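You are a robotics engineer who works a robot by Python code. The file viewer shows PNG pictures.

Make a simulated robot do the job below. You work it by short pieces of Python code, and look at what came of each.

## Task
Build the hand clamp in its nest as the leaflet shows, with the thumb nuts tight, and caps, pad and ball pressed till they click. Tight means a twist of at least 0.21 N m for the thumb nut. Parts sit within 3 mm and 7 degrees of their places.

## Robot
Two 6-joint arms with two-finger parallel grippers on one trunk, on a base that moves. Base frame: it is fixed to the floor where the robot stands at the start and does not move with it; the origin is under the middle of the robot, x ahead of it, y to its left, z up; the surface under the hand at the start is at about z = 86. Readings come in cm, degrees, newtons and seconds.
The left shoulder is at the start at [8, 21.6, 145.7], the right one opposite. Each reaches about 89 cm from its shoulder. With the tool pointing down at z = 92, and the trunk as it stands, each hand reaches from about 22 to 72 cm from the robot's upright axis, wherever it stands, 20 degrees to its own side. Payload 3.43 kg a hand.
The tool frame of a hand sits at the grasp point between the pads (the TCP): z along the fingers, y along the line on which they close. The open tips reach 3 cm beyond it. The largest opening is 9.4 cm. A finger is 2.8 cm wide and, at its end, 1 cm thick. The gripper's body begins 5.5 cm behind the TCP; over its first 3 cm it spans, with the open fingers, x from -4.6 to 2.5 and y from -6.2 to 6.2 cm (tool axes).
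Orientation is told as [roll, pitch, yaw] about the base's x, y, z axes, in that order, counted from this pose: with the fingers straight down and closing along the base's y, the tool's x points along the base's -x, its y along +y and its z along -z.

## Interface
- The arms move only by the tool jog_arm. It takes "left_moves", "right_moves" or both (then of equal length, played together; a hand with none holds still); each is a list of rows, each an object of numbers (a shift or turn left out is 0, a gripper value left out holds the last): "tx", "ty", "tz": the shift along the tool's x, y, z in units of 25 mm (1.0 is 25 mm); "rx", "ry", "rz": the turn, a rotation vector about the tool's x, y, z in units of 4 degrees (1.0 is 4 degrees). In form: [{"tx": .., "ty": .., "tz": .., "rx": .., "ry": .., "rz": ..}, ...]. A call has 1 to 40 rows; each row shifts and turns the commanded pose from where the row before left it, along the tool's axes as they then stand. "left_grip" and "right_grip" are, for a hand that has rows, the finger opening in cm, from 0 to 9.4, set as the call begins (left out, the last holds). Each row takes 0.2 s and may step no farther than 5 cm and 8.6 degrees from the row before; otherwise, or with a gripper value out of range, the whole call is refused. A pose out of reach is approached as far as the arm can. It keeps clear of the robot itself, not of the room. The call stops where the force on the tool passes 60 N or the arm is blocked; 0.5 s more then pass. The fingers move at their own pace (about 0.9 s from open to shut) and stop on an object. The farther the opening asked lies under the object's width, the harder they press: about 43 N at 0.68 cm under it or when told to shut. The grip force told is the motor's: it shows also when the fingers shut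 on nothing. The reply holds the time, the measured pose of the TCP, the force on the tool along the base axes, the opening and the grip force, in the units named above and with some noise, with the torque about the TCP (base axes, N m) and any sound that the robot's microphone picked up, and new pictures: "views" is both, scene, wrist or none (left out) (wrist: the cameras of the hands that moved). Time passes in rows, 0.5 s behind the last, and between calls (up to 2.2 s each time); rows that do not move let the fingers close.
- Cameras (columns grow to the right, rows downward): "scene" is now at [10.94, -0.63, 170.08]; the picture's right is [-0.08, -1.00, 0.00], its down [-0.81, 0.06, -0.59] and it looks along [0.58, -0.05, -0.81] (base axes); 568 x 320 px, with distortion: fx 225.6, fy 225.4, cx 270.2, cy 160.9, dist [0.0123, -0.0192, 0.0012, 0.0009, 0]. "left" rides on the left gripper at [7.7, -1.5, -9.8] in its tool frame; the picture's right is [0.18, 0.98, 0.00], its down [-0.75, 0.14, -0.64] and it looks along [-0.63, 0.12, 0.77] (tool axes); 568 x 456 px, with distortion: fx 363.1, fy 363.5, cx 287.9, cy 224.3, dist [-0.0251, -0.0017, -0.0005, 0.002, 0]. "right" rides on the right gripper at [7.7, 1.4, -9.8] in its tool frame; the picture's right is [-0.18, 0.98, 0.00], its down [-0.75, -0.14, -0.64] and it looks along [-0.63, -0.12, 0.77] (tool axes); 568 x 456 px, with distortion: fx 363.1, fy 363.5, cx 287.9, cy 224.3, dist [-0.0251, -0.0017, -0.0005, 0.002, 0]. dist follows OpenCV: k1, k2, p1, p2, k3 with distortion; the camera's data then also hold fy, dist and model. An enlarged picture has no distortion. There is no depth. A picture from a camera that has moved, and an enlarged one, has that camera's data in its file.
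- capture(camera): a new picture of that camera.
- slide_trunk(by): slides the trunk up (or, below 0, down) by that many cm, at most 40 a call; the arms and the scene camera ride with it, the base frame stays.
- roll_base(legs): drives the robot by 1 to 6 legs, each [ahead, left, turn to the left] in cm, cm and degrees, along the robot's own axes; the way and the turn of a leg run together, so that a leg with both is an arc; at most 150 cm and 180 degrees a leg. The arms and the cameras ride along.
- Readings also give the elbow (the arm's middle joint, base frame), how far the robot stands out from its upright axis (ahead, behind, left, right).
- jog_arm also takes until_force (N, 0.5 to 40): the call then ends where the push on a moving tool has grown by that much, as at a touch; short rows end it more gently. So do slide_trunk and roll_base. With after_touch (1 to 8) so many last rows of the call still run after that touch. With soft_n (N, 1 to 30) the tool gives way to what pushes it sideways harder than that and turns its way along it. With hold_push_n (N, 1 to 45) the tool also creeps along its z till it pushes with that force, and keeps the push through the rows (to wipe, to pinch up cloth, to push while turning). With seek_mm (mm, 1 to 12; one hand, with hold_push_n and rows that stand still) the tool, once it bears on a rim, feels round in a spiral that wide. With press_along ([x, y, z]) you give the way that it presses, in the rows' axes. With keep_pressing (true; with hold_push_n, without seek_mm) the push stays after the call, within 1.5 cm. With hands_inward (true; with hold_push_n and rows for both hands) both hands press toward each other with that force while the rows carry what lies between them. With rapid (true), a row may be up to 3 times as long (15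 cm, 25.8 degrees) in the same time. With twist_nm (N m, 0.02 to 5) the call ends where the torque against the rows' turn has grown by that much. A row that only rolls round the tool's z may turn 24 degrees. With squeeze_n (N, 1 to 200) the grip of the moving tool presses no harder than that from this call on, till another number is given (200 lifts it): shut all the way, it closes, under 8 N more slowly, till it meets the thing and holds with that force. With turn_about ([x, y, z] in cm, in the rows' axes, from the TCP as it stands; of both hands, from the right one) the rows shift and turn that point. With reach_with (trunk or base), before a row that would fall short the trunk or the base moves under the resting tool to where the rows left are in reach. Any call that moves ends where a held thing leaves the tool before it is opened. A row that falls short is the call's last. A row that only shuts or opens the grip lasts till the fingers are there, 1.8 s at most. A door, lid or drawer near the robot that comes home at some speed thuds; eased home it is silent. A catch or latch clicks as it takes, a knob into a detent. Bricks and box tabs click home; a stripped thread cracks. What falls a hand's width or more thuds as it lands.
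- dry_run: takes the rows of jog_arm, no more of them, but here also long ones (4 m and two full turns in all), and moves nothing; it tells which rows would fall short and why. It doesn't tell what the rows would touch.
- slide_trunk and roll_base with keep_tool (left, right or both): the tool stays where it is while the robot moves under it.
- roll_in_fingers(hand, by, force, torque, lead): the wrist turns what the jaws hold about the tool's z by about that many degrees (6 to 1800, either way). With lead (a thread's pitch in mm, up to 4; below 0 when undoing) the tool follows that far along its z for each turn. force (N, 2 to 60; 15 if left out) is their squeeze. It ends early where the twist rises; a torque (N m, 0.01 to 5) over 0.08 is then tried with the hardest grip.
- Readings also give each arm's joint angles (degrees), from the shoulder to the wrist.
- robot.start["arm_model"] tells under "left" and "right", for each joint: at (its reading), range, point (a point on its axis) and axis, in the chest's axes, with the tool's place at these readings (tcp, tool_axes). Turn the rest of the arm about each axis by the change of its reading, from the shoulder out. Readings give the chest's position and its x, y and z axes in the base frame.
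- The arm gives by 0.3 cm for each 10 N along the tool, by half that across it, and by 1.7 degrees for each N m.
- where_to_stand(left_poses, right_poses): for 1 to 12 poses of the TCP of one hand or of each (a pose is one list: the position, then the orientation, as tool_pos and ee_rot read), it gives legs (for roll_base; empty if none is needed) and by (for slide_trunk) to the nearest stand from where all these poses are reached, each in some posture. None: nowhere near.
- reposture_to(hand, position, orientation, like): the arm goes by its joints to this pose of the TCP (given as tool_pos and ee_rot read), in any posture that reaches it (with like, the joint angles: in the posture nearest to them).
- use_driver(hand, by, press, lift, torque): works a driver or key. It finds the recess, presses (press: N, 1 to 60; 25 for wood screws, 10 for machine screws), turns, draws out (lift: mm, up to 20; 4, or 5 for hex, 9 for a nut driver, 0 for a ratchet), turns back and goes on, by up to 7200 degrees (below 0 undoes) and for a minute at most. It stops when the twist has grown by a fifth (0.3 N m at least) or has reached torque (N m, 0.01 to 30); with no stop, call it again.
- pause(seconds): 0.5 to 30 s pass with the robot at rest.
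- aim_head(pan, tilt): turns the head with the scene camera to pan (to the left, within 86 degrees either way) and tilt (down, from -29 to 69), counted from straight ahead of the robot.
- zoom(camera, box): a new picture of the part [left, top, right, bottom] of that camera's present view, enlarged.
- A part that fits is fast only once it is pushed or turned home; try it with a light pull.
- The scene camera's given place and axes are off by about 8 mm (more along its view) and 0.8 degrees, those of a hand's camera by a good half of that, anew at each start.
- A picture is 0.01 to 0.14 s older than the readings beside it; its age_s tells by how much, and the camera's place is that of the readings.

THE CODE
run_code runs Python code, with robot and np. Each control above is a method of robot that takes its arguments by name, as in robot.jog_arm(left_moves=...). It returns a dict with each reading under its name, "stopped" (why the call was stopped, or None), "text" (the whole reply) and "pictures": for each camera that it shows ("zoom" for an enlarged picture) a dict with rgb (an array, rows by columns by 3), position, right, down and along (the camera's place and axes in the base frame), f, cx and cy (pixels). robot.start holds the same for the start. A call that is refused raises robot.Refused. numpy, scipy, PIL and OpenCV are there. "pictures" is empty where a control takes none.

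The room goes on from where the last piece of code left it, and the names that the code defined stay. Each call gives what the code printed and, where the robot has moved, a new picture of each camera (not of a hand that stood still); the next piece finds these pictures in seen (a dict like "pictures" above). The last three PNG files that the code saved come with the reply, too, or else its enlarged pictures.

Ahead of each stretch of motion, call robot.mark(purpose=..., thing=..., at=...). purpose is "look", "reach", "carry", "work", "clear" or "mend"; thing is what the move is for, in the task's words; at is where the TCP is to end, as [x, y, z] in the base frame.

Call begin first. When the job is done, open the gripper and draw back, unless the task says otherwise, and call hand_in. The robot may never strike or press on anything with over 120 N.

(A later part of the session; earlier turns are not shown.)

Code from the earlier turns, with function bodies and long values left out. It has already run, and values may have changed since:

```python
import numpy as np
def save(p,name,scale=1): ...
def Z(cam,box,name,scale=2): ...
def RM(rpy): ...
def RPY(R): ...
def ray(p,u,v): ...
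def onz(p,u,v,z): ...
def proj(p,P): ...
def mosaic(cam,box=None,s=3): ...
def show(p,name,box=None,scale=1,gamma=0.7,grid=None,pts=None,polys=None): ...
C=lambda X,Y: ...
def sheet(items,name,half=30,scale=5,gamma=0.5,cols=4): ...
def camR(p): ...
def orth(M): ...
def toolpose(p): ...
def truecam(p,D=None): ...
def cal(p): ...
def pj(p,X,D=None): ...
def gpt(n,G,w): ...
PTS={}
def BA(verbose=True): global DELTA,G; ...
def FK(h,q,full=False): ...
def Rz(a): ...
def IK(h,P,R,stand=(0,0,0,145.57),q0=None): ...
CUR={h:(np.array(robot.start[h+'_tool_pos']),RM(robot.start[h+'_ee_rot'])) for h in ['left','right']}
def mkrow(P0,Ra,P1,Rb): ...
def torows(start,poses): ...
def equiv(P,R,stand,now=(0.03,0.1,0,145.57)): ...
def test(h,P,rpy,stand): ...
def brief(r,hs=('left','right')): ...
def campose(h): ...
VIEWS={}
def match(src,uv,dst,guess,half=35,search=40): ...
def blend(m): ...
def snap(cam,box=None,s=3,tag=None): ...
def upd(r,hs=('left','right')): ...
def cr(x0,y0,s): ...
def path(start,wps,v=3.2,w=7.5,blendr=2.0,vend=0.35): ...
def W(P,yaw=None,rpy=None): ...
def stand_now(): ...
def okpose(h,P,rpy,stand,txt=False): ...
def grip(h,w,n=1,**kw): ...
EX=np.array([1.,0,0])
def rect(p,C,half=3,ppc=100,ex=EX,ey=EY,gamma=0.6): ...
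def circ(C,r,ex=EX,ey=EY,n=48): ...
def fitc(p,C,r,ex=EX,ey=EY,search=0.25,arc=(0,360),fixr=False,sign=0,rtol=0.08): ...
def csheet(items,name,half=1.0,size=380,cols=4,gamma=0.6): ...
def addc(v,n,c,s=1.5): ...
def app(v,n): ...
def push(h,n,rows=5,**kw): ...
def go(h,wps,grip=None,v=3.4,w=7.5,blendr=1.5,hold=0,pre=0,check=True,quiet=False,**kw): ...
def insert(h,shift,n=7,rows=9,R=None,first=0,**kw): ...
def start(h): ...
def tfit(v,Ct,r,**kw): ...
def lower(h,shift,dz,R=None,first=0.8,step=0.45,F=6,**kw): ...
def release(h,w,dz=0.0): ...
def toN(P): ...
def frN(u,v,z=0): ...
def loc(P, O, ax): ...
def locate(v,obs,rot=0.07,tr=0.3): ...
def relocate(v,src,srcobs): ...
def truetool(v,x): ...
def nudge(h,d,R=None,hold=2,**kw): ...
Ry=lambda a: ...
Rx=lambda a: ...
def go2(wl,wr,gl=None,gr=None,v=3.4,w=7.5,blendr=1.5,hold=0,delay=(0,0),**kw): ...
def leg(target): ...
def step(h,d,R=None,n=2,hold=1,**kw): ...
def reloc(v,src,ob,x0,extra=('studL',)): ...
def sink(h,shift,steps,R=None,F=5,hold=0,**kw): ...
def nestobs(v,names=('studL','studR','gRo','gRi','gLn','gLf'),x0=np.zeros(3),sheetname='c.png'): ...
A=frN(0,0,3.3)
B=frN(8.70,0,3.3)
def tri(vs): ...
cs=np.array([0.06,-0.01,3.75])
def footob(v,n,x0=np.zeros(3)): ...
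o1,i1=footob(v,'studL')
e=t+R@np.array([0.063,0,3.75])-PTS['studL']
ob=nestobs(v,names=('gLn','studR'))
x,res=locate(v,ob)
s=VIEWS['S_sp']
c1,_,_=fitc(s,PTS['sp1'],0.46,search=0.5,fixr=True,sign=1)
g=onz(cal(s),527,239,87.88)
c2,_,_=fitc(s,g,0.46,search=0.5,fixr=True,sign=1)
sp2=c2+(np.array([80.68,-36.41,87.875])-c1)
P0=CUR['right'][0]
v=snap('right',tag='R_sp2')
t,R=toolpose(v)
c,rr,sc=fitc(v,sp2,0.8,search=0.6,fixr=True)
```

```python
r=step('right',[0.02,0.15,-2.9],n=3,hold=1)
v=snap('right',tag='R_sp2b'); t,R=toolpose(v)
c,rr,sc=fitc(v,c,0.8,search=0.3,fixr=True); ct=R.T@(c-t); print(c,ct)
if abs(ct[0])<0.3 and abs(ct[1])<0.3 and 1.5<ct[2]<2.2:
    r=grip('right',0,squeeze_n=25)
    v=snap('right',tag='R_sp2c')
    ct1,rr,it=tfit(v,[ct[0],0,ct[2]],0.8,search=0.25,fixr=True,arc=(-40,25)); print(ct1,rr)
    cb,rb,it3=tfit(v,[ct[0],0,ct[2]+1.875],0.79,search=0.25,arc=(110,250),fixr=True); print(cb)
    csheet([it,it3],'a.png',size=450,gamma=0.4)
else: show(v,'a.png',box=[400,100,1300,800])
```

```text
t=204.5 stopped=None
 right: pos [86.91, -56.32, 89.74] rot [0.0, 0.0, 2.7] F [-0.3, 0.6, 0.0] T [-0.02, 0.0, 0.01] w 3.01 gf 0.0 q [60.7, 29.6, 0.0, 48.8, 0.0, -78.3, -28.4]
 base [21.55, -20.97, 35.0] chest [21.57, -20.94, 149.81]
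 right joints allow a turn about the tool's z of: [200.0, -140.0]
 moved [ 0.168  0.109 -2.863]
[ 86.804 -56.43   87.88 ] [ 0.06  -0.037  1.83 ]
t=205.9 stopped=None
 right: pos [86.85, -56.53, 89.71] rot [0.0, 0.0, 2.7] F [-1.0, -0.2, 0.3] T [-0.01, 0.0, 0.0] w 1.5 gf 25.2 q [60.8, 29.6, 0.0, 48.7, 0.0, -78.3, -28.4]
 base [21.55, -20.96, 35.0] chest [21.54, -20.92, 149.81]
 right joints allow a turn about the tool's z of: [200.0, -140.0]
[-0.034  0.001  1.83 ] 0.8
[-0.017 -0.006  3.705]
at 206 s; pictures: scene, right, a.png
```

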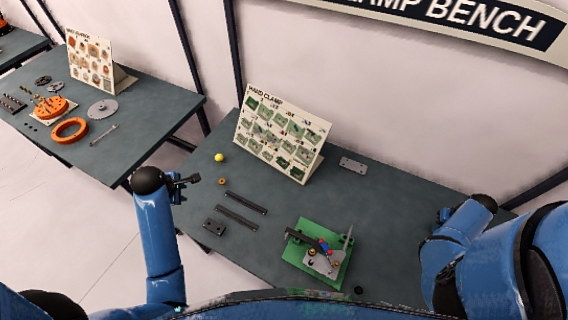

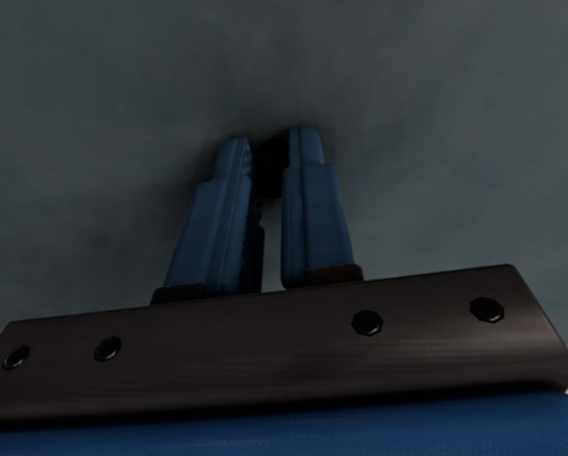

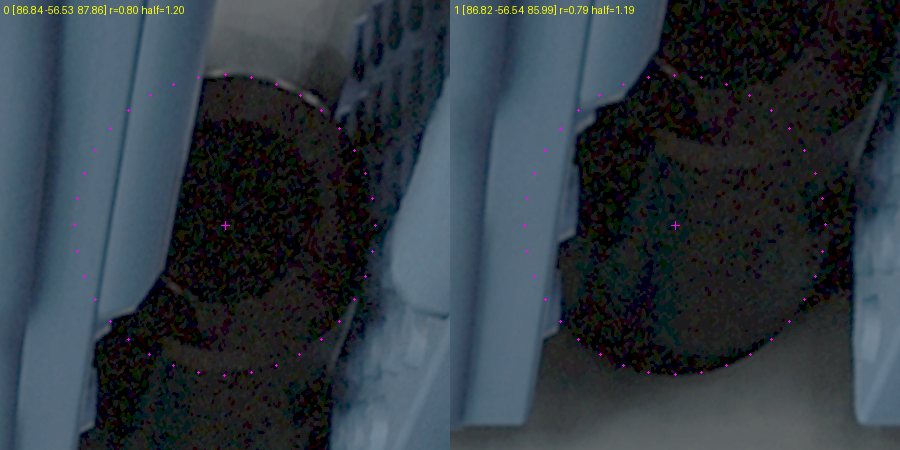

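```python
cs=np.array([-0.02,-0.005,3.72])
R=RM([0,0,2.6]); Pt=PTS['studR']-R@cs; print(Pt)
robot.mark(purpose="carry",thing="spacer",at=[float(Pt[0]),float(Pt[1]),93.9])
P0=CUR['right'][0]
r=go('right',[W([P0[0]-0.2,P0[1]+0.2,94.0],2.6),W([70,-38,100.3],2.6),W([58,-28,101.2],2.6),W([Pt[0],Pt[1],101.4],2.6),W([Pt[0],Pt[1],99.5],2.6)],hold=2,blendr=1.0)
v=snap('right',tag='R_s2')
cb,rb,it3=tfit(v,cs,0.79,search=0.25,arc=(110,250),fixr=True); print(cb)
ob=nestobs(v,names=('studL',)); o1,i1=footob(v,'studR'); csheet([it3,i1],'b.png')
x,res=locate(v,ob+[o1]); t,R=truetool(v,x); e=t+R@cb-PTS['studR']; print(x,res,'spacer-stud',e)
show(v,'a.png',pts=[pj(v,PTS[n]-x[:3]) for n in ('studL','studR','gRo','gRi','gLn','gLf')]+[pj(v,A-x[:3]),pj(v,B-x[:3])])
```

```text
[ 50.851 -25.826  98.535]
Traceback (most recent call last):
  File "code119", line 5, in <module>
    r=go('right',[W([P0[0]-0.2,P0[1]+0.2,94.0],2.6),W([70,-38,100.3],2.6),W([58,-28,101.2],2.6),W([Pt[0],Pt[1],101.4],2.6),W([Pt[0],Pt[1],99.5],2.6)],hold=2,blendr=1.0)
  File "code36", line 12, in go
    if 'every row is in reach' not in d: raise Exception(d)
                                         ^^^^^^^^^^^^^^^^^^
Exception: right hand would fall short: row 13, 14, 15, 16, 17, 18, 19 (row 13: the arm would meet the robot's body; short by 2.2 cm and 0.0 degrees; another posture of the arm reaches the last pose; with reach_with the robot looks for a place from which the rows are in reach)
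at 206 s; pictures: scene
```

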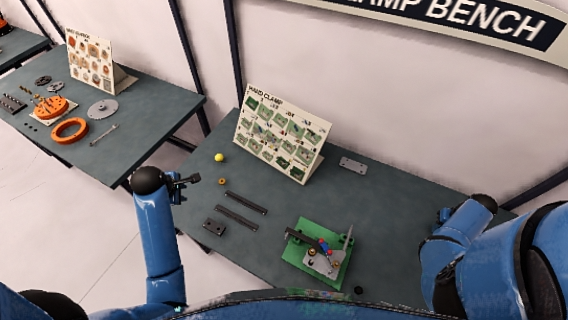

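```python
def tryp(h,wps,**k):
    st=start(h); rows=torows(st,path(st,wps,k.get('v',3.4),7.5,k.get('blendr',1.5)))
    return robot.dry_run(**{h+'_moves':rows})['text'][:150]
for mid,zt in [([[70,-36,100.0],[60,-25.5,100.4]],100.4),([[71,-34,100.0],[60,-24,100.4]],100.4),([[71,-34,100.0],[60,-22.5,100.0]],100.0)]:
    wps=[W([P0[0]-0.2,P0[1]+0.2,94.0],2.6)]+[W(m,2.6) for m in mid]+[W([Pt[0],Pt[1],zt],2.6),W([Pt[0],Pt[1],99.4],2.6)]
    tx=tryp('right',wps,blendr=1.0); print(tx)
    if 'every row is in reach' in tx: break
else: raise Exception('none')
r=go('right',wps,hold=2,blendr=1.0)
v=snap('right',tag='R_s2')
cb,rb,it3=tfit(v,cs,0.79,search=0.25,arc=(110,250),fixr=True); print(cb)
ob=nestobs(v,names=('studL',)); o1,i1=footob(v,'studR'); csheet([it3,i1],'b.png')
x,res=locate(v,ob+[o1]); t,R=truetool(v,x); e=t+R@cb-PTS['studR']; print(x,res,'spacer-stud',e)
show(v,'a.png',pts=[pj(v,PTS[n]-x[:3]) for n in ('studL','studR','gRo','gRi','gLn','gLf')]+[pj(v,A-x[:3]),pj(v,B-x[:3])])
```

```text
every row is in reach
t=210.3 stopped=None
 right: pos [50.77, -25.47, 99.57] rot [0.0, 0.0, 2.7] F [0.2, 0.2, 0.2] T [-0.01, -0.01, 0.0] w 1.5 gf 25.4 q [-4.4, -36.4, 0.0, 135.7, 0.0, -99.3, 36.8]
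 base [21.55, -20.96, 35.0] chest [21.53, -20.9, 149.81]
 right joints allow a turn about the tool's z of: [130.0, -210.0]
 off [-0.159  0.305  0.133] [-0.051 -0.024  0.07 ] 21 rows
[-0.034 -0.005  3.72 ]
[ 0.047  0.071  0.04   0.001  0.001 -0.001] [ 0.009  0.056  0.019 -0.093] spacer-stud [-0.096  0.373  1.037]
at 210 s; pictures: scene, right, c.png, b.png, a.png
```

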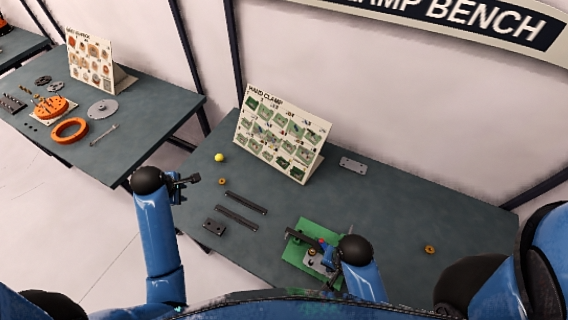

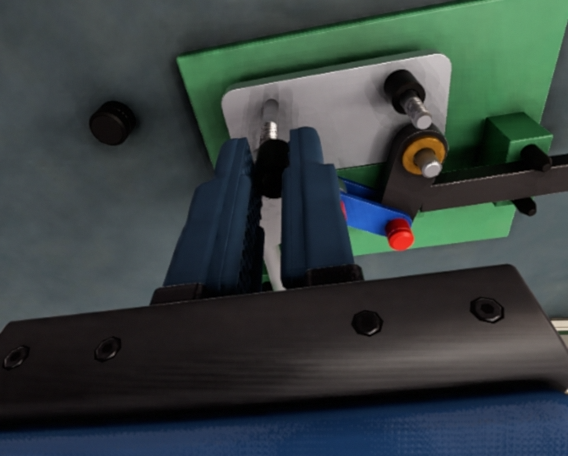

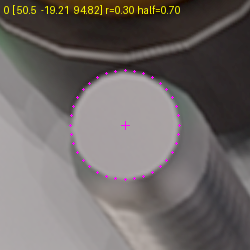

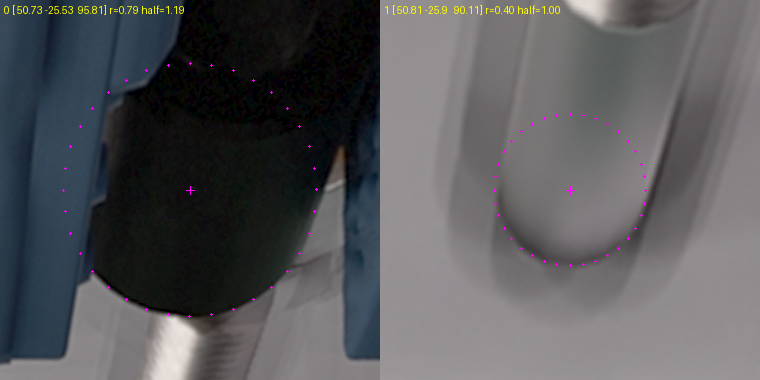

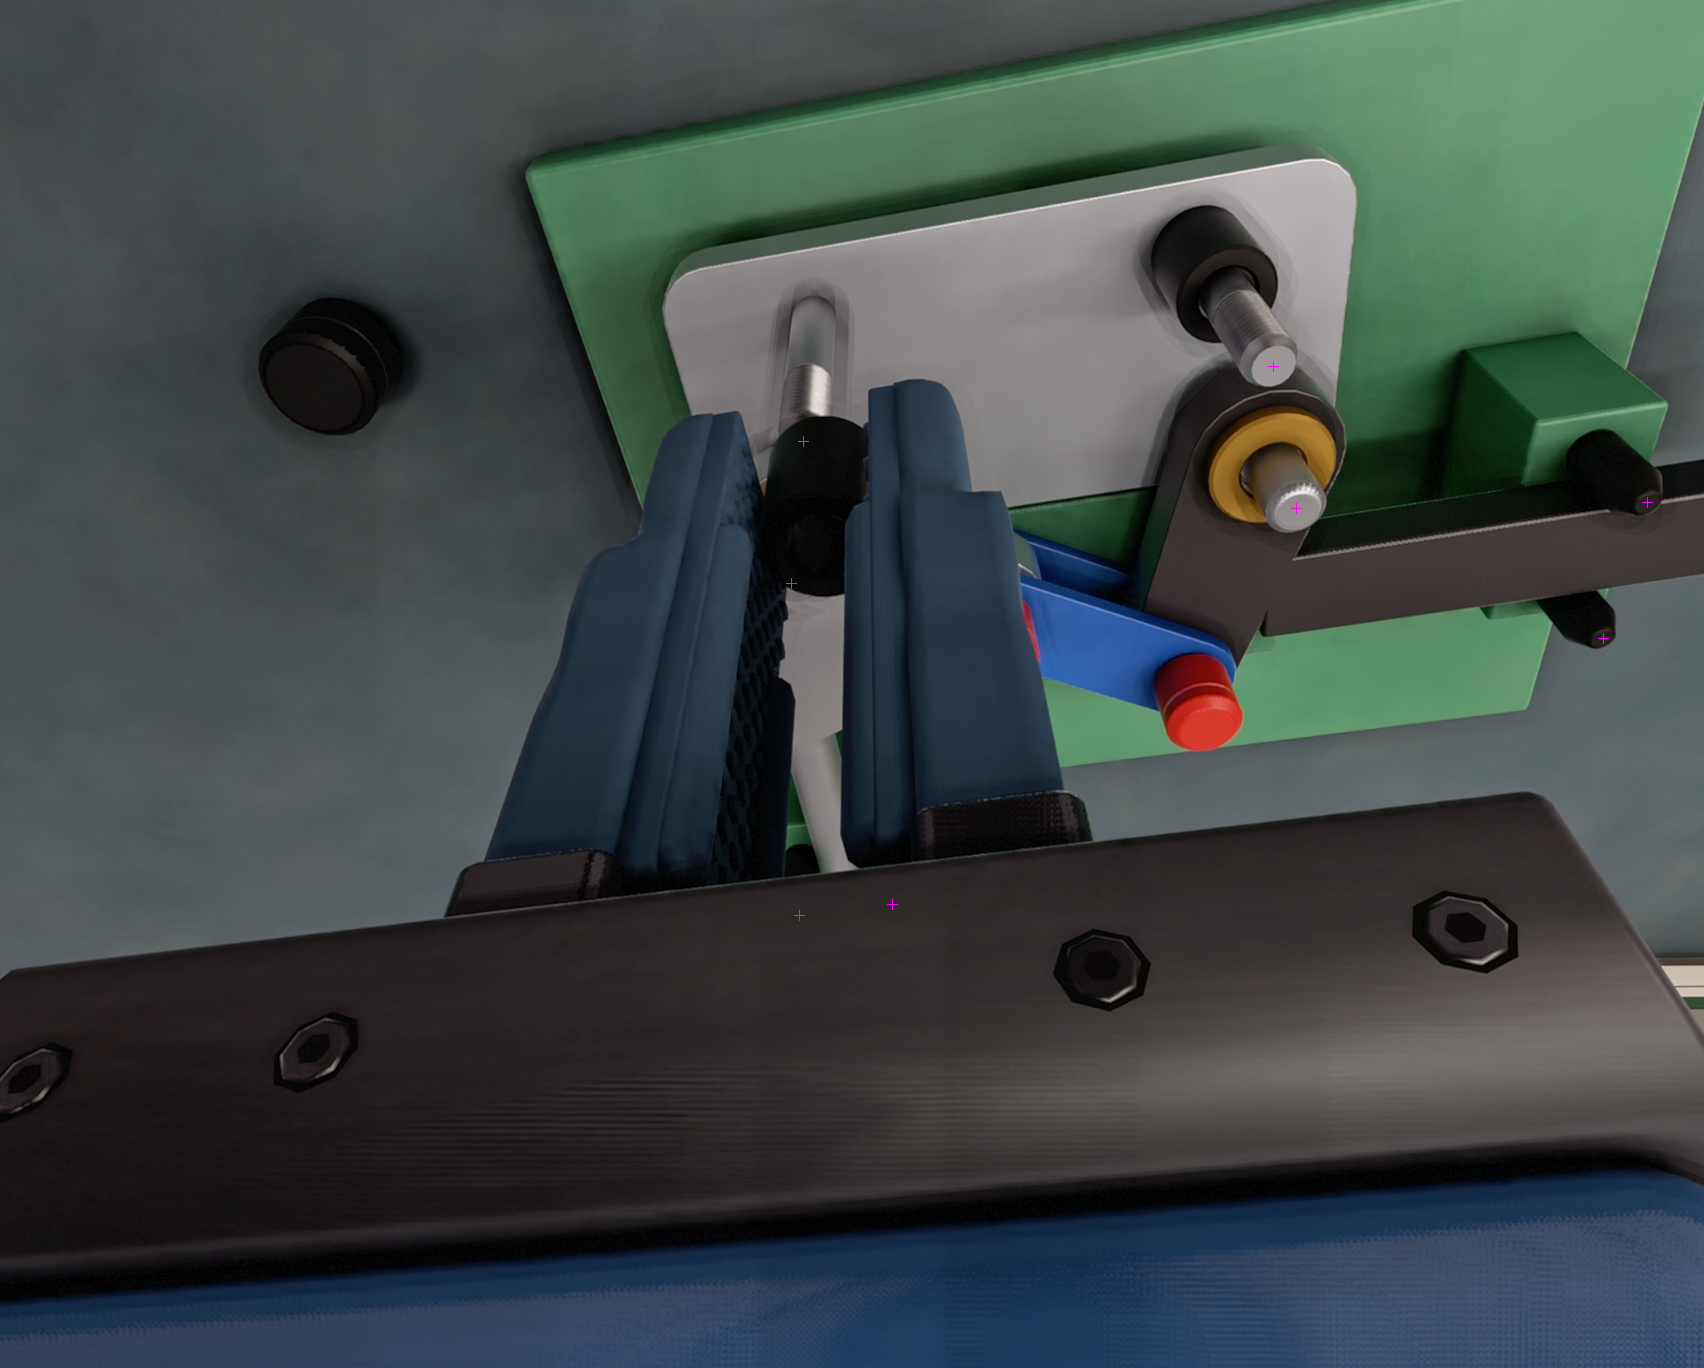

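```python
r=step('right',[0.06,-0.25,-0.62],n=2,hold=1)
v=snap('right',tag='R_s2b')
ob=nestobs(v,names=('studL','gLn','gLf')); o1,i1=footob(v,'studR'); csheet([i1],'b.png')
x,res=locate(v,ob+[o1]); t,R=truetool(v,x); e=t+R@cb-PTS['studR']; print(x,res,'spacer-stud',e)
```

```text
t=211.1 stopped=None
 right: pos [50.96, -25.68, 98.93] rot [0.0, 0.0, 2.7] F [0.1, 0.2, 0.0] T [-0.03, -0.01, -0.01] w 1.5 gf 25.8 q [-3.4, -36.6, 0.0, 134.5, 0.0, -97.9, 35.7]
 base [21.55, -20.96, 35.0] chest [21.53, -20.92, 149.81]
 right joints allow a turn about the tool's z of: [130.0, -200.0]
 moved [ 0.172 -0.149 -0.67 ]
[-0.07  -0.107  0.028  0.021 -0.004 -0.04 ] [-0.07  -0.117 -0.683  1.151  0.441  0.517  0.382 -1.394] spacer-stud [-0.044  0.052  0.357]
at 211 s; pictures: scene, right, c.png, b.png
```

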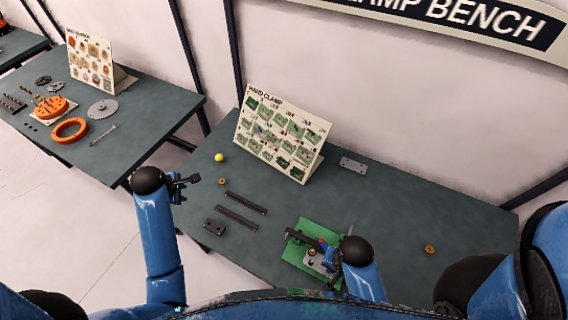

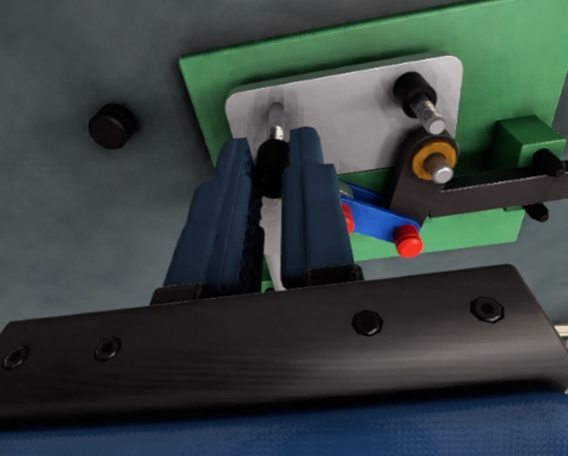

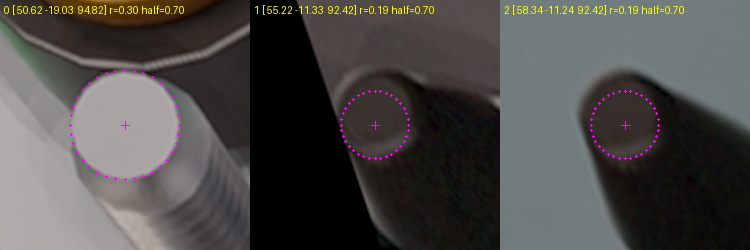

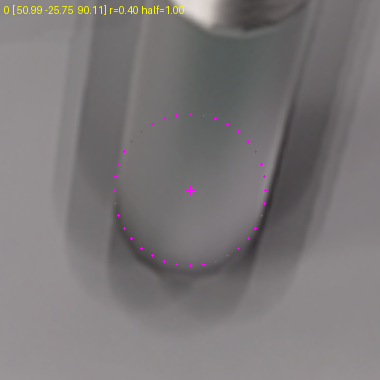

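```python
r=sink('right',[0.05,-0.04],[0.2,0.2,0.25,0.35]+[0.5]*7+[0.4,0.2],F=8,hold=1)
v=snap('right',tag='R_s2c'); ob=nestobs(v,names=('studL',)); x,res=locate(v,ob); t,R=truetool(v,x); print(x,res,'spacer bottom',toN(t+R@cb))
show(v,'a.png',scale=0.7)
```

```text
t=212.4 stopped=stopped in row 4 (right hand): the force on the tool changed by as much as was asked; the commanded pose now lies on the row's line, as far along as the tool got
 right: pos [51.03, -25.77, 98.58] rot [0.0, 0.0, 2.7] F [0.2, -0.1, -0.3] T [0.01, -0.02, -0.02] w 1.5 gf 25.3 q [-2.8, -36.4, 0.0, 134.0, 0.0, -97.6, 35.2]
 base [21.55, -20.97, 35.0] chest [21.57, -20.94, 149.8]
 right joints allow a turn about the tool's z of: [130.0, -200.0] | stopped in row 4 (right hand): the force on the tool changed by as much as was asked; the commanded pose now lies on the row's line, as far along as the tool got
 now [ 50.995 -25.789  98.552] moved [ 0.13  -0.12  -0.311]
[-0.014  0.004 -0.006 -0.     0.     0.   ] [ 0.    -0.003] spacer bottom [ 7.656 -3.247  4.719]
at 212 s; pictures: scene, c.png, a.png
```

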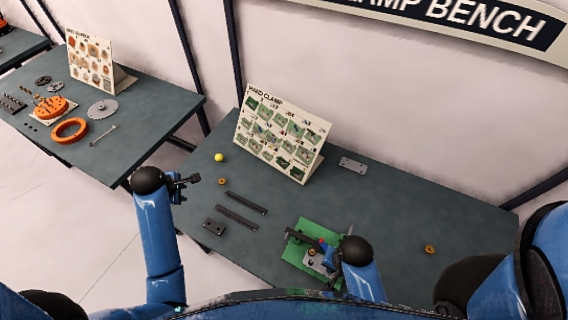

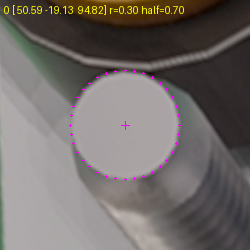

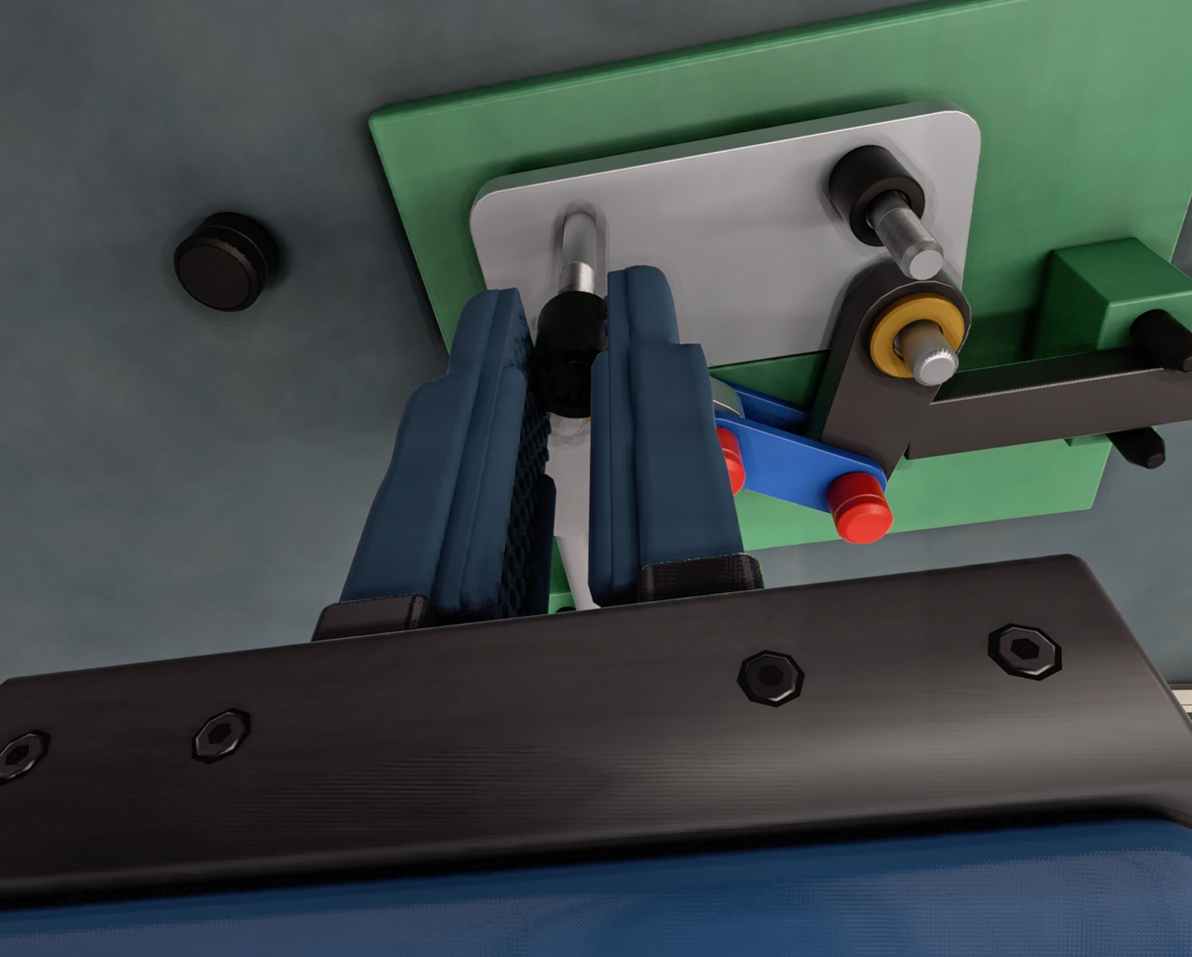

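```python
ob=nestobs(v,names=('studL','gLf')); o1,i1=footob(v,'studR')
cb2,rb,it3=tfit(v,cs,0.79,search=0.25,arc=(110,250),fixr=True); print(cb2); csheet([it3,i1],'b.png')
x,res=locate(v,ob+[o1]); t,R=truetool(v,x); e=t+R@cb2-PTS['studR']; print(x,res,'spacer-stud',e)
v0=VIEWS['R_s2b']; o,_=truecam(v0)
# relative motion between the two pictures from matched features
feats=[PTS['studL'],PTS['gLf'],np.r_[PTS['studR'][:2],90.107]-0.4*EX,frN(0,0,3.3),frN(1.46,4.6,3.5),PTS['nestNR']]
so=[(X,pj(v0,X),1.5) for X in feats]; ob2=relocate(v,v0,so); x2,res=locate(v,ob2); print(len(ob2),'moved',truetool(v,x2)[0]-toolpose(v0)[0],res)
```

```text
[-0.032 -0.009  3.72 ]
[-0.052 -0.013  0.047  0.021  0.004 -0.014] [-0.356  0.402  0.31   0.446  0.482 -1.285] spacer-stud [0.105 0.024 0.064]
6 moved [ 0.15  -0.033 -0.283] [ 0.2   -0.123 -0.168 -0.432  0.011  0.336 -0.099 -0.016  0.302  0.105
 -0.284  0.153]
at 212 s; pictures: c.png, b.png
```

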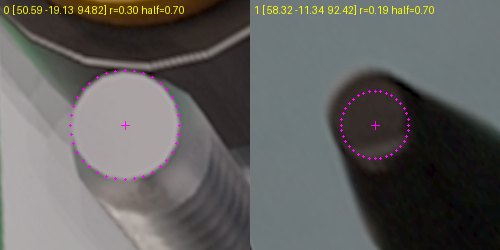

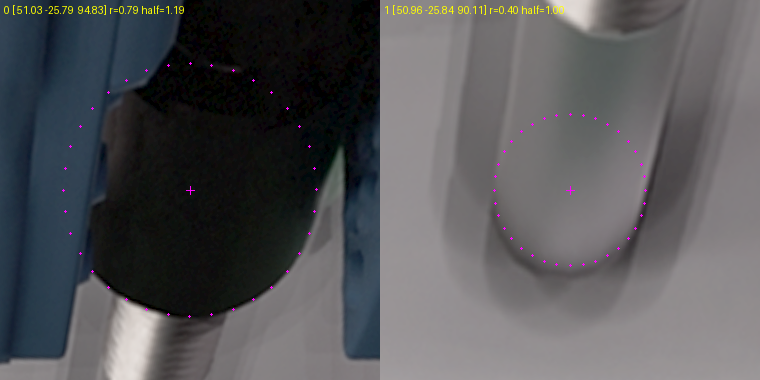

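```python
r=sink('right',[-0.14,-0.03],[-0.02,0.05,0.15,0.2,0.3]+[0.5]*7+[0.45,0.2],F=8,hold=1)
v=snap('right',tag='R_s2d'); ob=nestobs(v,names=('studL',)); x,res=locate(v,ob); t,R=truetool(v,x); print(x,res,'spacer bottom',toN(t+R@cb))
show(v,'a.png',scale=0.7)
```

```text
t=214.8 stopped=stopped in row 9 (right hand): the force on the tool changed by as much as was asked; the commanded pose now lies on the row's line, as far along as the tool got
 right: pos [50.9, -25.96, 96.76] rot [0.0, 0.0, 2.7] F [1.7, 1.6, -0.8] T [0.06, -0.07, -0.01] w 1.5 gf 25.8 q [-3.2, -37.0, 0.0, 131.1, 0.0, -94.0, 35.5]
 base [21.55, -20.97, 35.0] chest [21.65, -20.85, 149.91]
 right joints allow a turn about the tool's z of: [130.0, -200.0] | stopped in row 9 (right hand): the force on the tool changed by as much as was asked; the commanded pose now lies on the row's line, as far along as the tool got
 now [ 50.814 -25.9    96.769] moved [-0.181 -0.111 -1.783]
[-0.051  0.049 -0.009  0.     0.     0.   ] [ 0.008 -0.01 ] spacer bottom [ 7.713 -3.466  2.933]
at 215 s; pictures: scene, right, c.png, a.png
```

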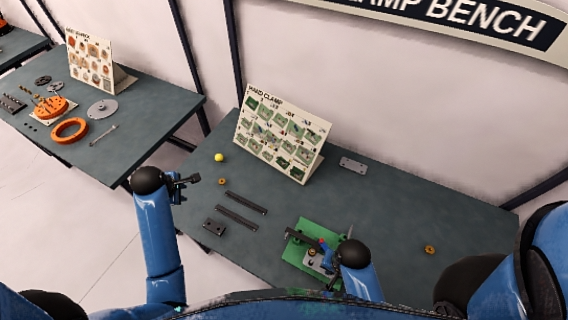

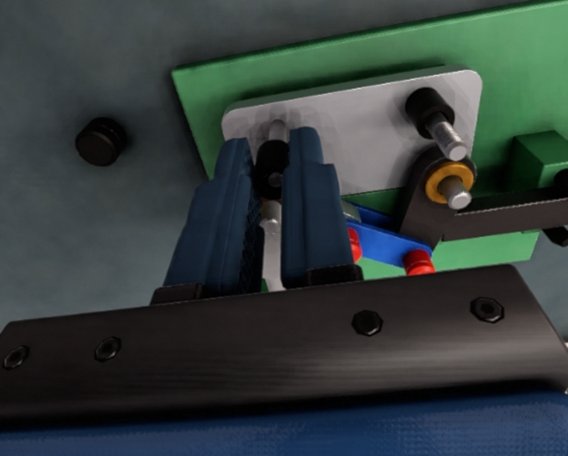

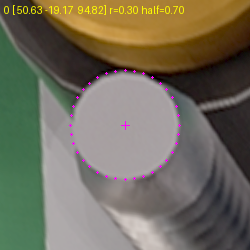

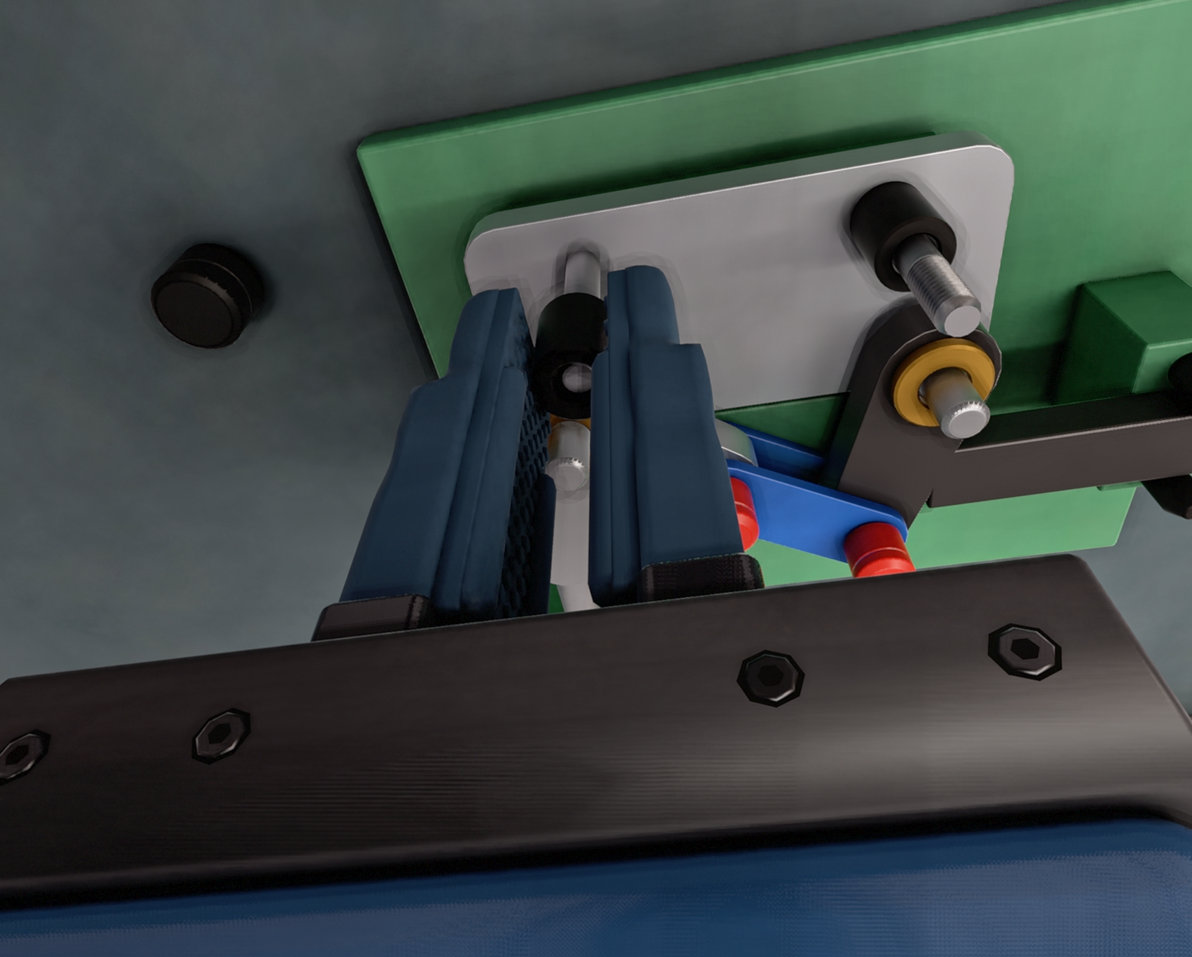

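```python
r=sink('right',[0.06,0.04],[0.05,0.2,0.35]+[0.5]*4+[0.25,0.15],F=8,hold=1)
v=snap('right',tag='R_s2e'); ob=nestobs(v,names=('studL',)); x,res=locate(v,ob); t,R=truetool(v,x); print(x,res,'spacer bottom',toN(t+R@cb))
show(v,'a.png',scale=0.7)
```

```text
t=216.0 stopped=stopped in row 4 (right hand): the force on the tool changed by as much as was asked; the commanded pose now lies on the row's line, as far along as the tool got
 right: pos [50.86, -25.96, 96.74] rot [0.0, 0.0, 2.7] F [0.6, -0.3, 0.0] T [0.03, -0.01, -0.01] w 1.5 gf 25.1 q [-3.1, -36.8, 0.0, 130.8, 0.0, -94.1, 35.4]
 base [21.55, -20.96, 35.0] chest [21.63, -20.94, 149.93]
 right joints allow a turn about the tool's z of: [130.0, -200.0] | stopped in row 4 (right hand): the force on the tool changed by as much as was asked; the commanded pose now lies on the row's line, as far along as the tool got
 now [ 50.784 -25.933  96.741] moved [-0.03  -0.032 -0.028]
[-0.042  0.059  0.001  0.     0.     0.   ] [ 0.01  -0.007] spacer bottom [ 7.737 -3.492  2.915]
at 216 s; pictures: scene, c.png, a.png
```

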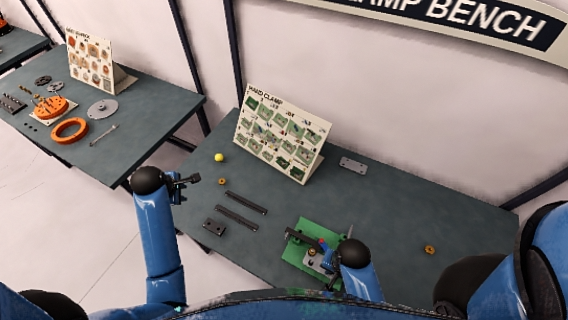

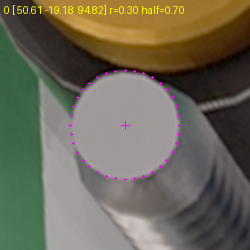

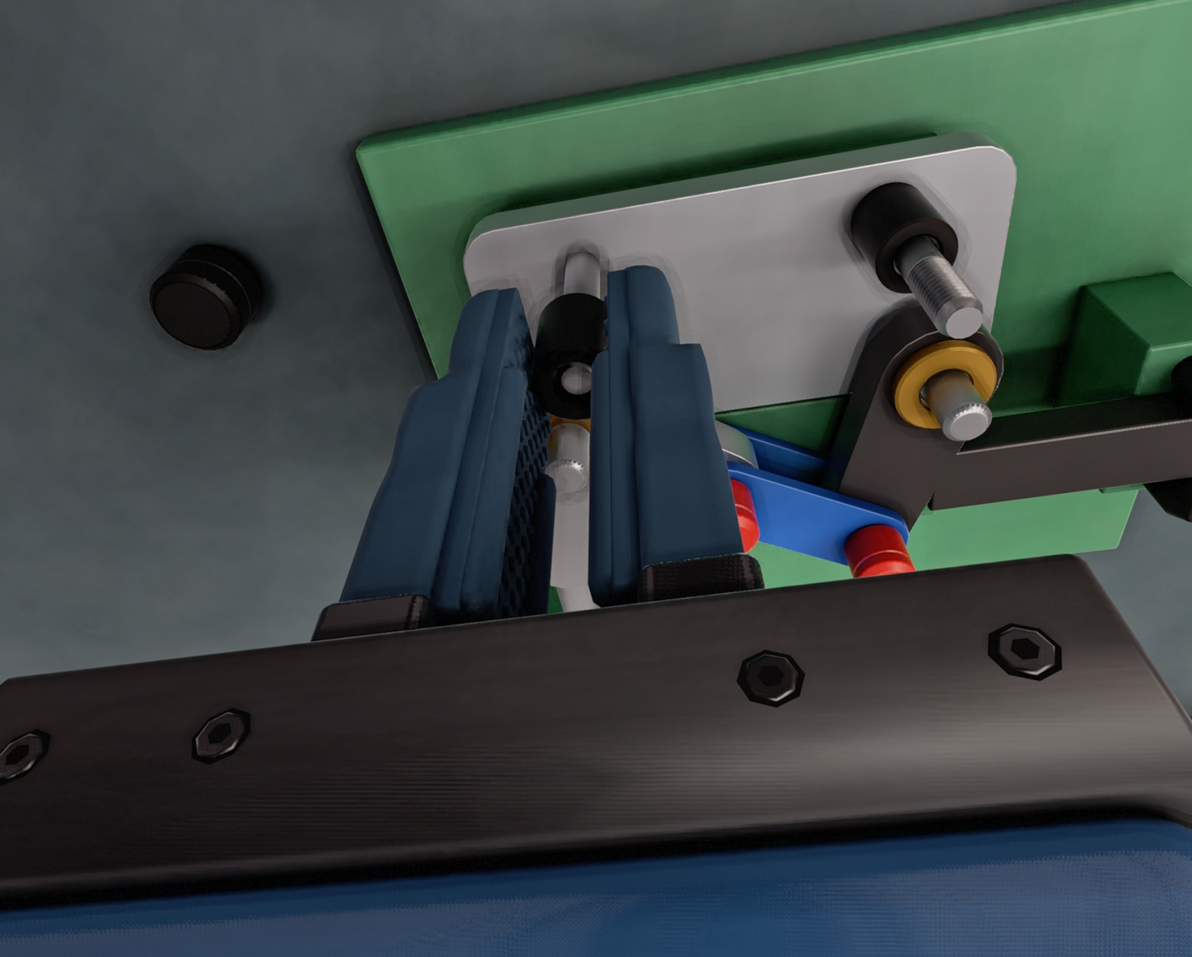

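```python
r=sink('right',[0.13,0.06],[-0.06,0.0,0.15,0.2,0.3]+[0.5]*4+[0.3,0.15],F=8,hold=1)
v=snap('right',tag='R_s2f'); ob=nestobs(v,names=('studL',)); x,res=locate(v,ob); t,R=truetool(v,x); print(x,res,'spacer bottom',toN(t+R@cb))
show(v,'a.png',scale=0.7)
```

```text
t=217.6 stopped=stopped in row 5 (right hand): the force on the tool changed by as much as was asked; the commanded pose now lies on the row's line, as far along as the tool got
 right: pos [50.88, -25.75, 96.69] rot [0.0, 0.0, 2.7] F [-1.6, -0.3, 0.7] T [-0.02, -0.02, -0.02] w 1.5 gf 25.1 q [-2.9, -36.6, 0.0, 130.7, 0.0, -94.2, 35.2]
 base [21.56, -20.96, 35.0] chest [21.59, -20.94, 149.94]
 right joints allow a turn about the tool's z of: [130.0, -200.0] | stopped in row 5 (right hand): the force on the tool changed by as much as was asked; the commanded pose now lies on the row's line, as far along as the tool got
 now [ 50.853 -25.766  96.695] moved [ 0.068  0.167 -0.046]
[ 0.013 -0.043 -0.011 -0.    -0.    -0.   ] [-0.008  0.001] spacer bottom [ 7.678 -3.362  2.857]
at 218 s; pictures: scene, c.png, a.png
```

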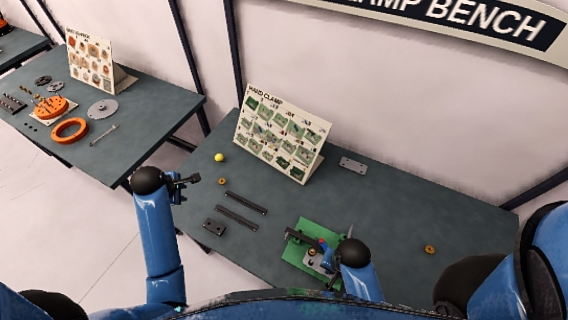

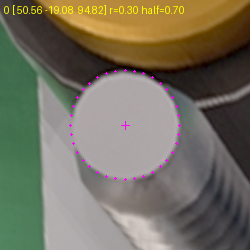

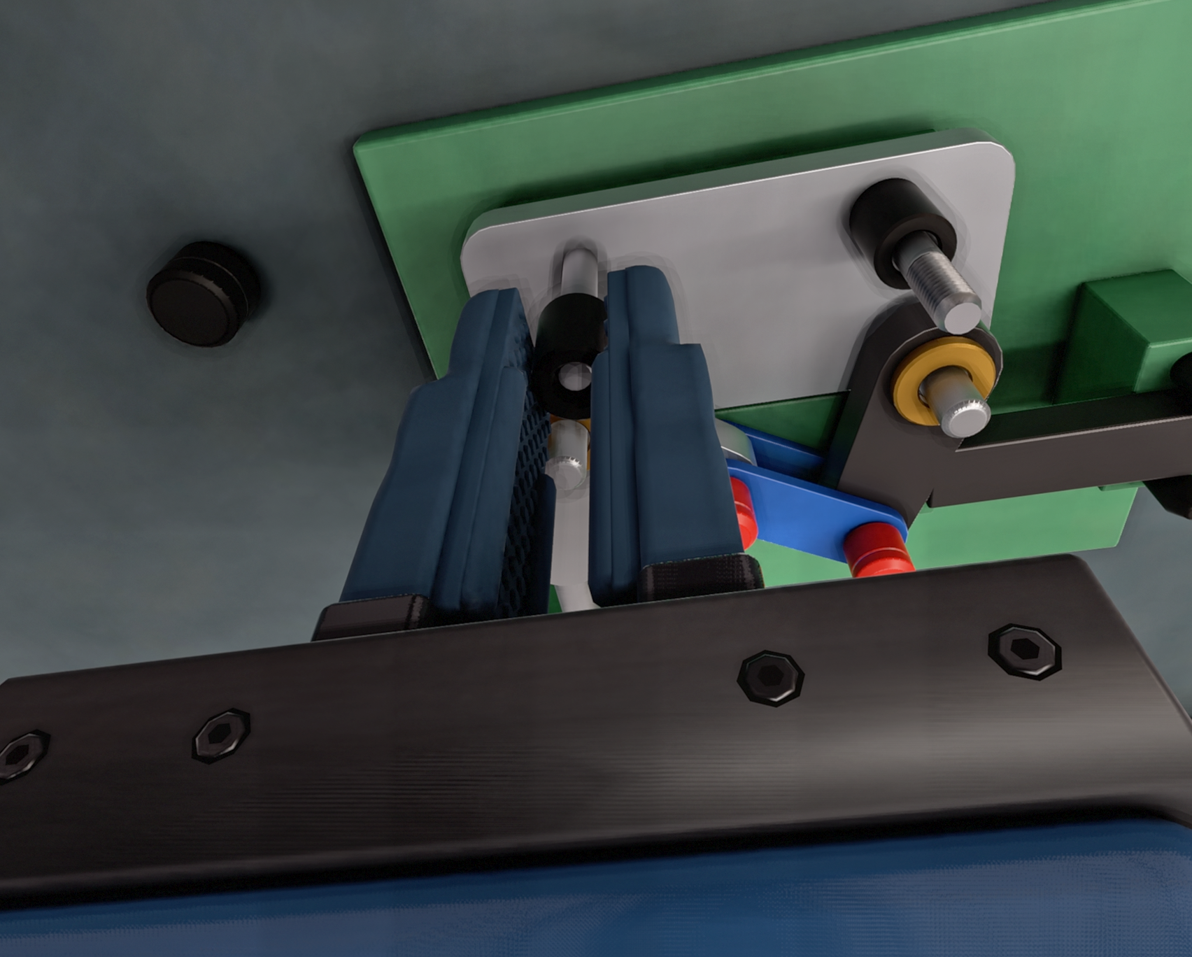

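```python
vs=[snap('right',box=[230,100,320,230],s=6,tag=f'z{i}') for i in range(4)]
vz=dict(vs[0]); vz['rgb']=np.mean([q['rgb'].astype(float) for q in vs],0).astype(np.uint8)
t,R=toolpose(vz)
ob=nestobs(v,names=('studL',)); o1,i1=footob(v,'studR')
c,rr,sc=fitc(v,PTS['studR'],0.305,search=0.2,fixr=True); x,res=locate(v,ob+[o1,(PTS['studR'],pj(v,c),2)]); tt,Rt=truetool(v,x); print(x,res)
print('stud top in tool',Rt.T@(PTS['studR']-tt),' stud at shoulder',Rt.T@(np.r_[PTS['studR'][:2],93.05]-tt))
cb3,rb,it3=tfit(v,cs,0.79,search=0.25,arc=(110,250),fixr=True); print('bottom',cb3)
ct1,rr,it=tfit(v,[-0.03,0,1.845],0.8,search=0.25,fixr=True,arc=(-40,25)); print('top',ct1)
ct2,rr2,it2=tfit(v,[-0.03,0,1.845],0.5,search=0.1,fixr=False); print('hole',ct2,rr2)
csheet([it3,it,it2,(v,c,0.305)],'b.png',gamma=0.4,size=420)
show(vz,'a.png',scale=1.6,gamma=0.4)
r=robot.dry_run(right_moves=[{'tz':0.2}]*6); print(r['text'][:300])
```

```text
[-0.013 -0.066  0.044 -0.002  0.001  0.008] [-0.056 -0.3    0.286 -0.176 -0.121  0.541]
stud top in tool [-0.031  0.001  1.924]  stud at shoulder [-0.031  0.001  3.689]
bottom [-0.075 -0.013  3.72 ]
top [-0.109 -0.027  1.845]
hole [-0.082 -0.003  1.845] 0.41150183012464064
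every row is in reach
at 218 s; pictures: scene, c.png, b.png, a.png
```

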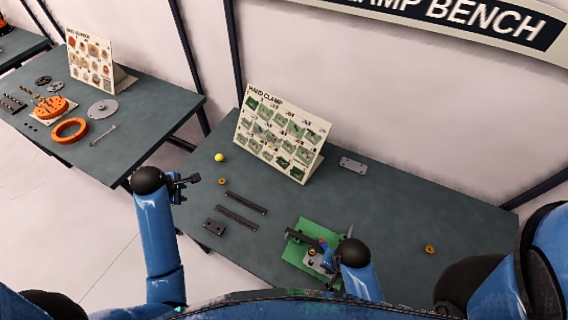

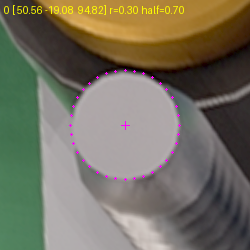

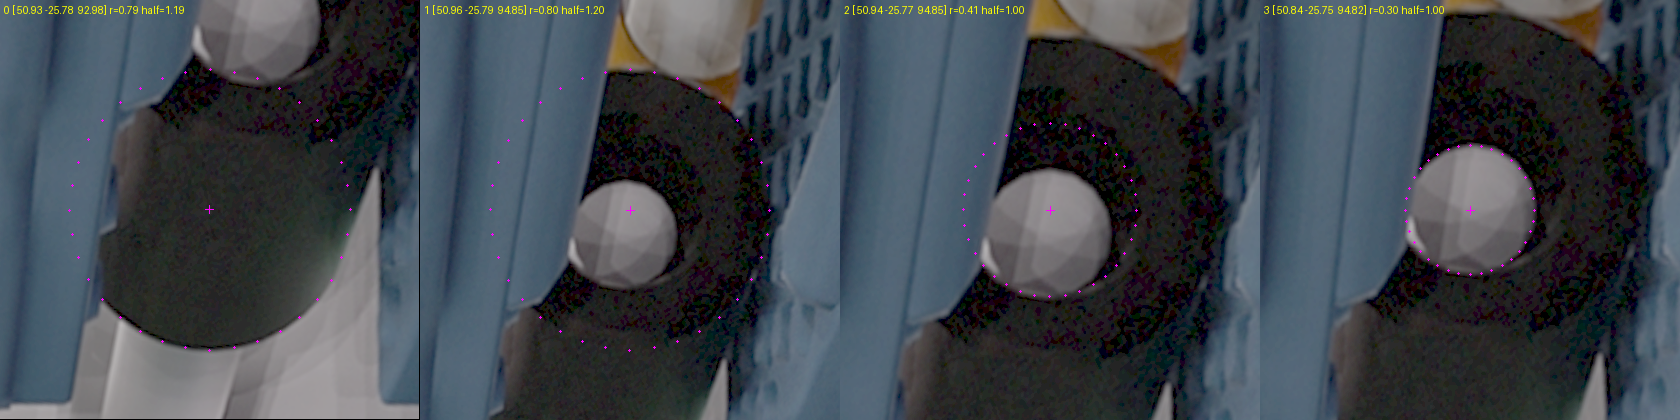

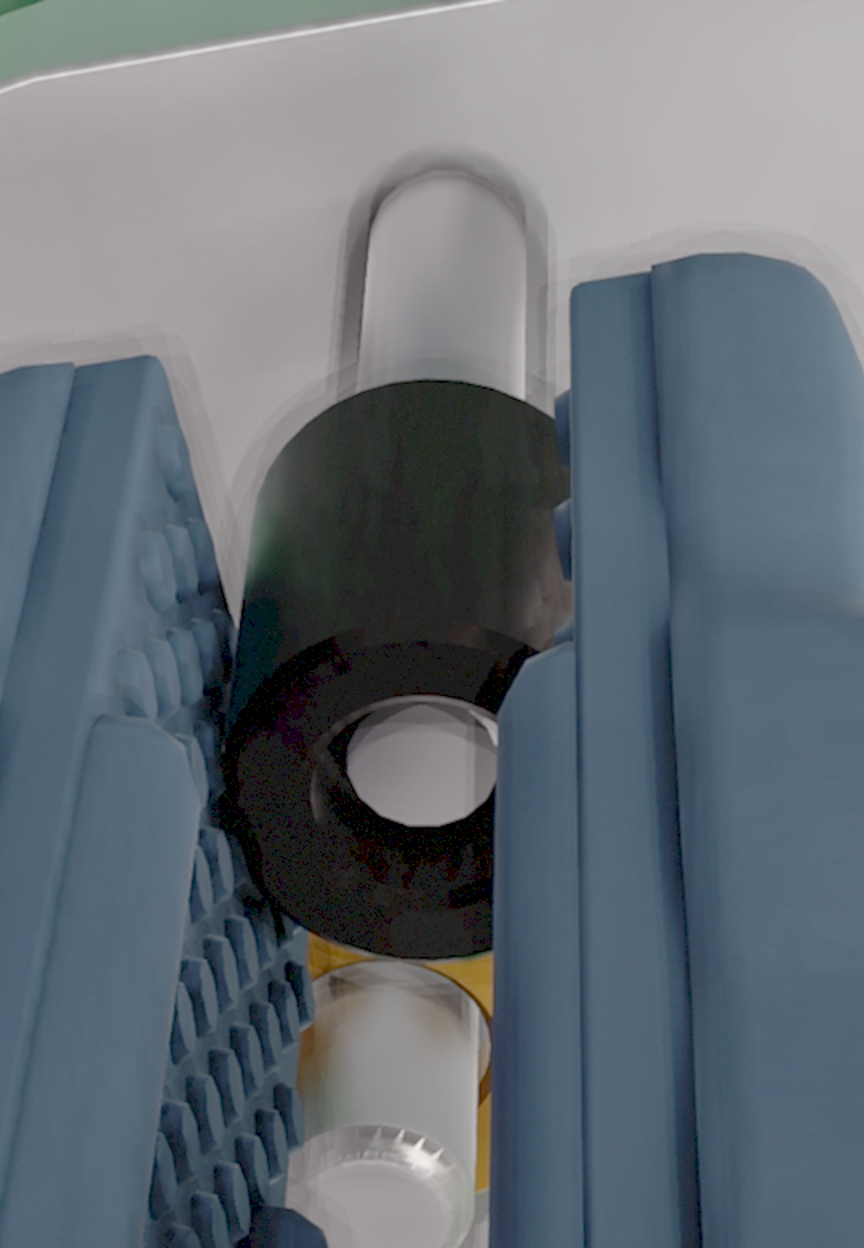

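```python
robot.mark(purpose="carry",thing="spacer",at=[50.87,-25.83,93.85])
r=robot.jog_arm(right_moves=[{'tx':0}]*10,hold_push_n=8,seek_mm=1.5); upd(r,('right',)); brief(r,('right',)); print(r['text'][-500:])
v=snap('right',tag='R_s2g'); ob=nestobs(v,names=('studL',)); x,res=locate(v,ob); t,R=truetool(v,x); print(x,res,'spacer bottom',toN(t+R@cb))
show(v,'a.png',scale=0.7)
```

```text
t=237.8 stopped=None
 right: pos [50.92, -25.63, 93.76] rot [-0.4, -0.4, 2.7] F [1.3, -1.8, 9.7] T [-0.04, -0.03, -0.04] w 1.43 gf 22.4 q [-4.1, -36.0, 0.0, 125.0, -0.5, -88.9, 36.4]
 base [21.55, -20.97, 35.0] chest [21.47, -21.05, 149.8]
 right joints allow a turn about the tool's z of: [130.0, -200.0] | the right tool went since the first touch: [-0.01, 0.03, -0.16]
angles: [-4.1, -36.0, 0.0, 125.0, -0.5, -88.9, 36.4]
right_elbow: [26.35, -45.47, 118.49]
right joints allow a turn about the tool's z of: [130.0, -200.0]
the right tool went since the first touch: [-0.01, 0.03, -0.16]
trunk travel left (down, up): [-83.1, 0.9]
robot x, y, heading: [21.55, -20.97, 35.0]
stands out: [49.9, 39.2, 34.0, 37.6]
chest position: [21.47, -21.05, 149.8]
chest axes: [[0.8191, 0.5736, 0.0004], [-0.5736, 0.8191, 0.0004], [-0.0002, -0.0005, 1.0]]
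head pan, tilt: [-4.5, 54.1]
[ 0.025 -0.044 -0.006  0.     0.    -0.   ] [-0.006  0.003] spacer bottom [ 7.668 -3.347 -0.128]
at 238 s; pictures: scene, right, c.png, a.png
```

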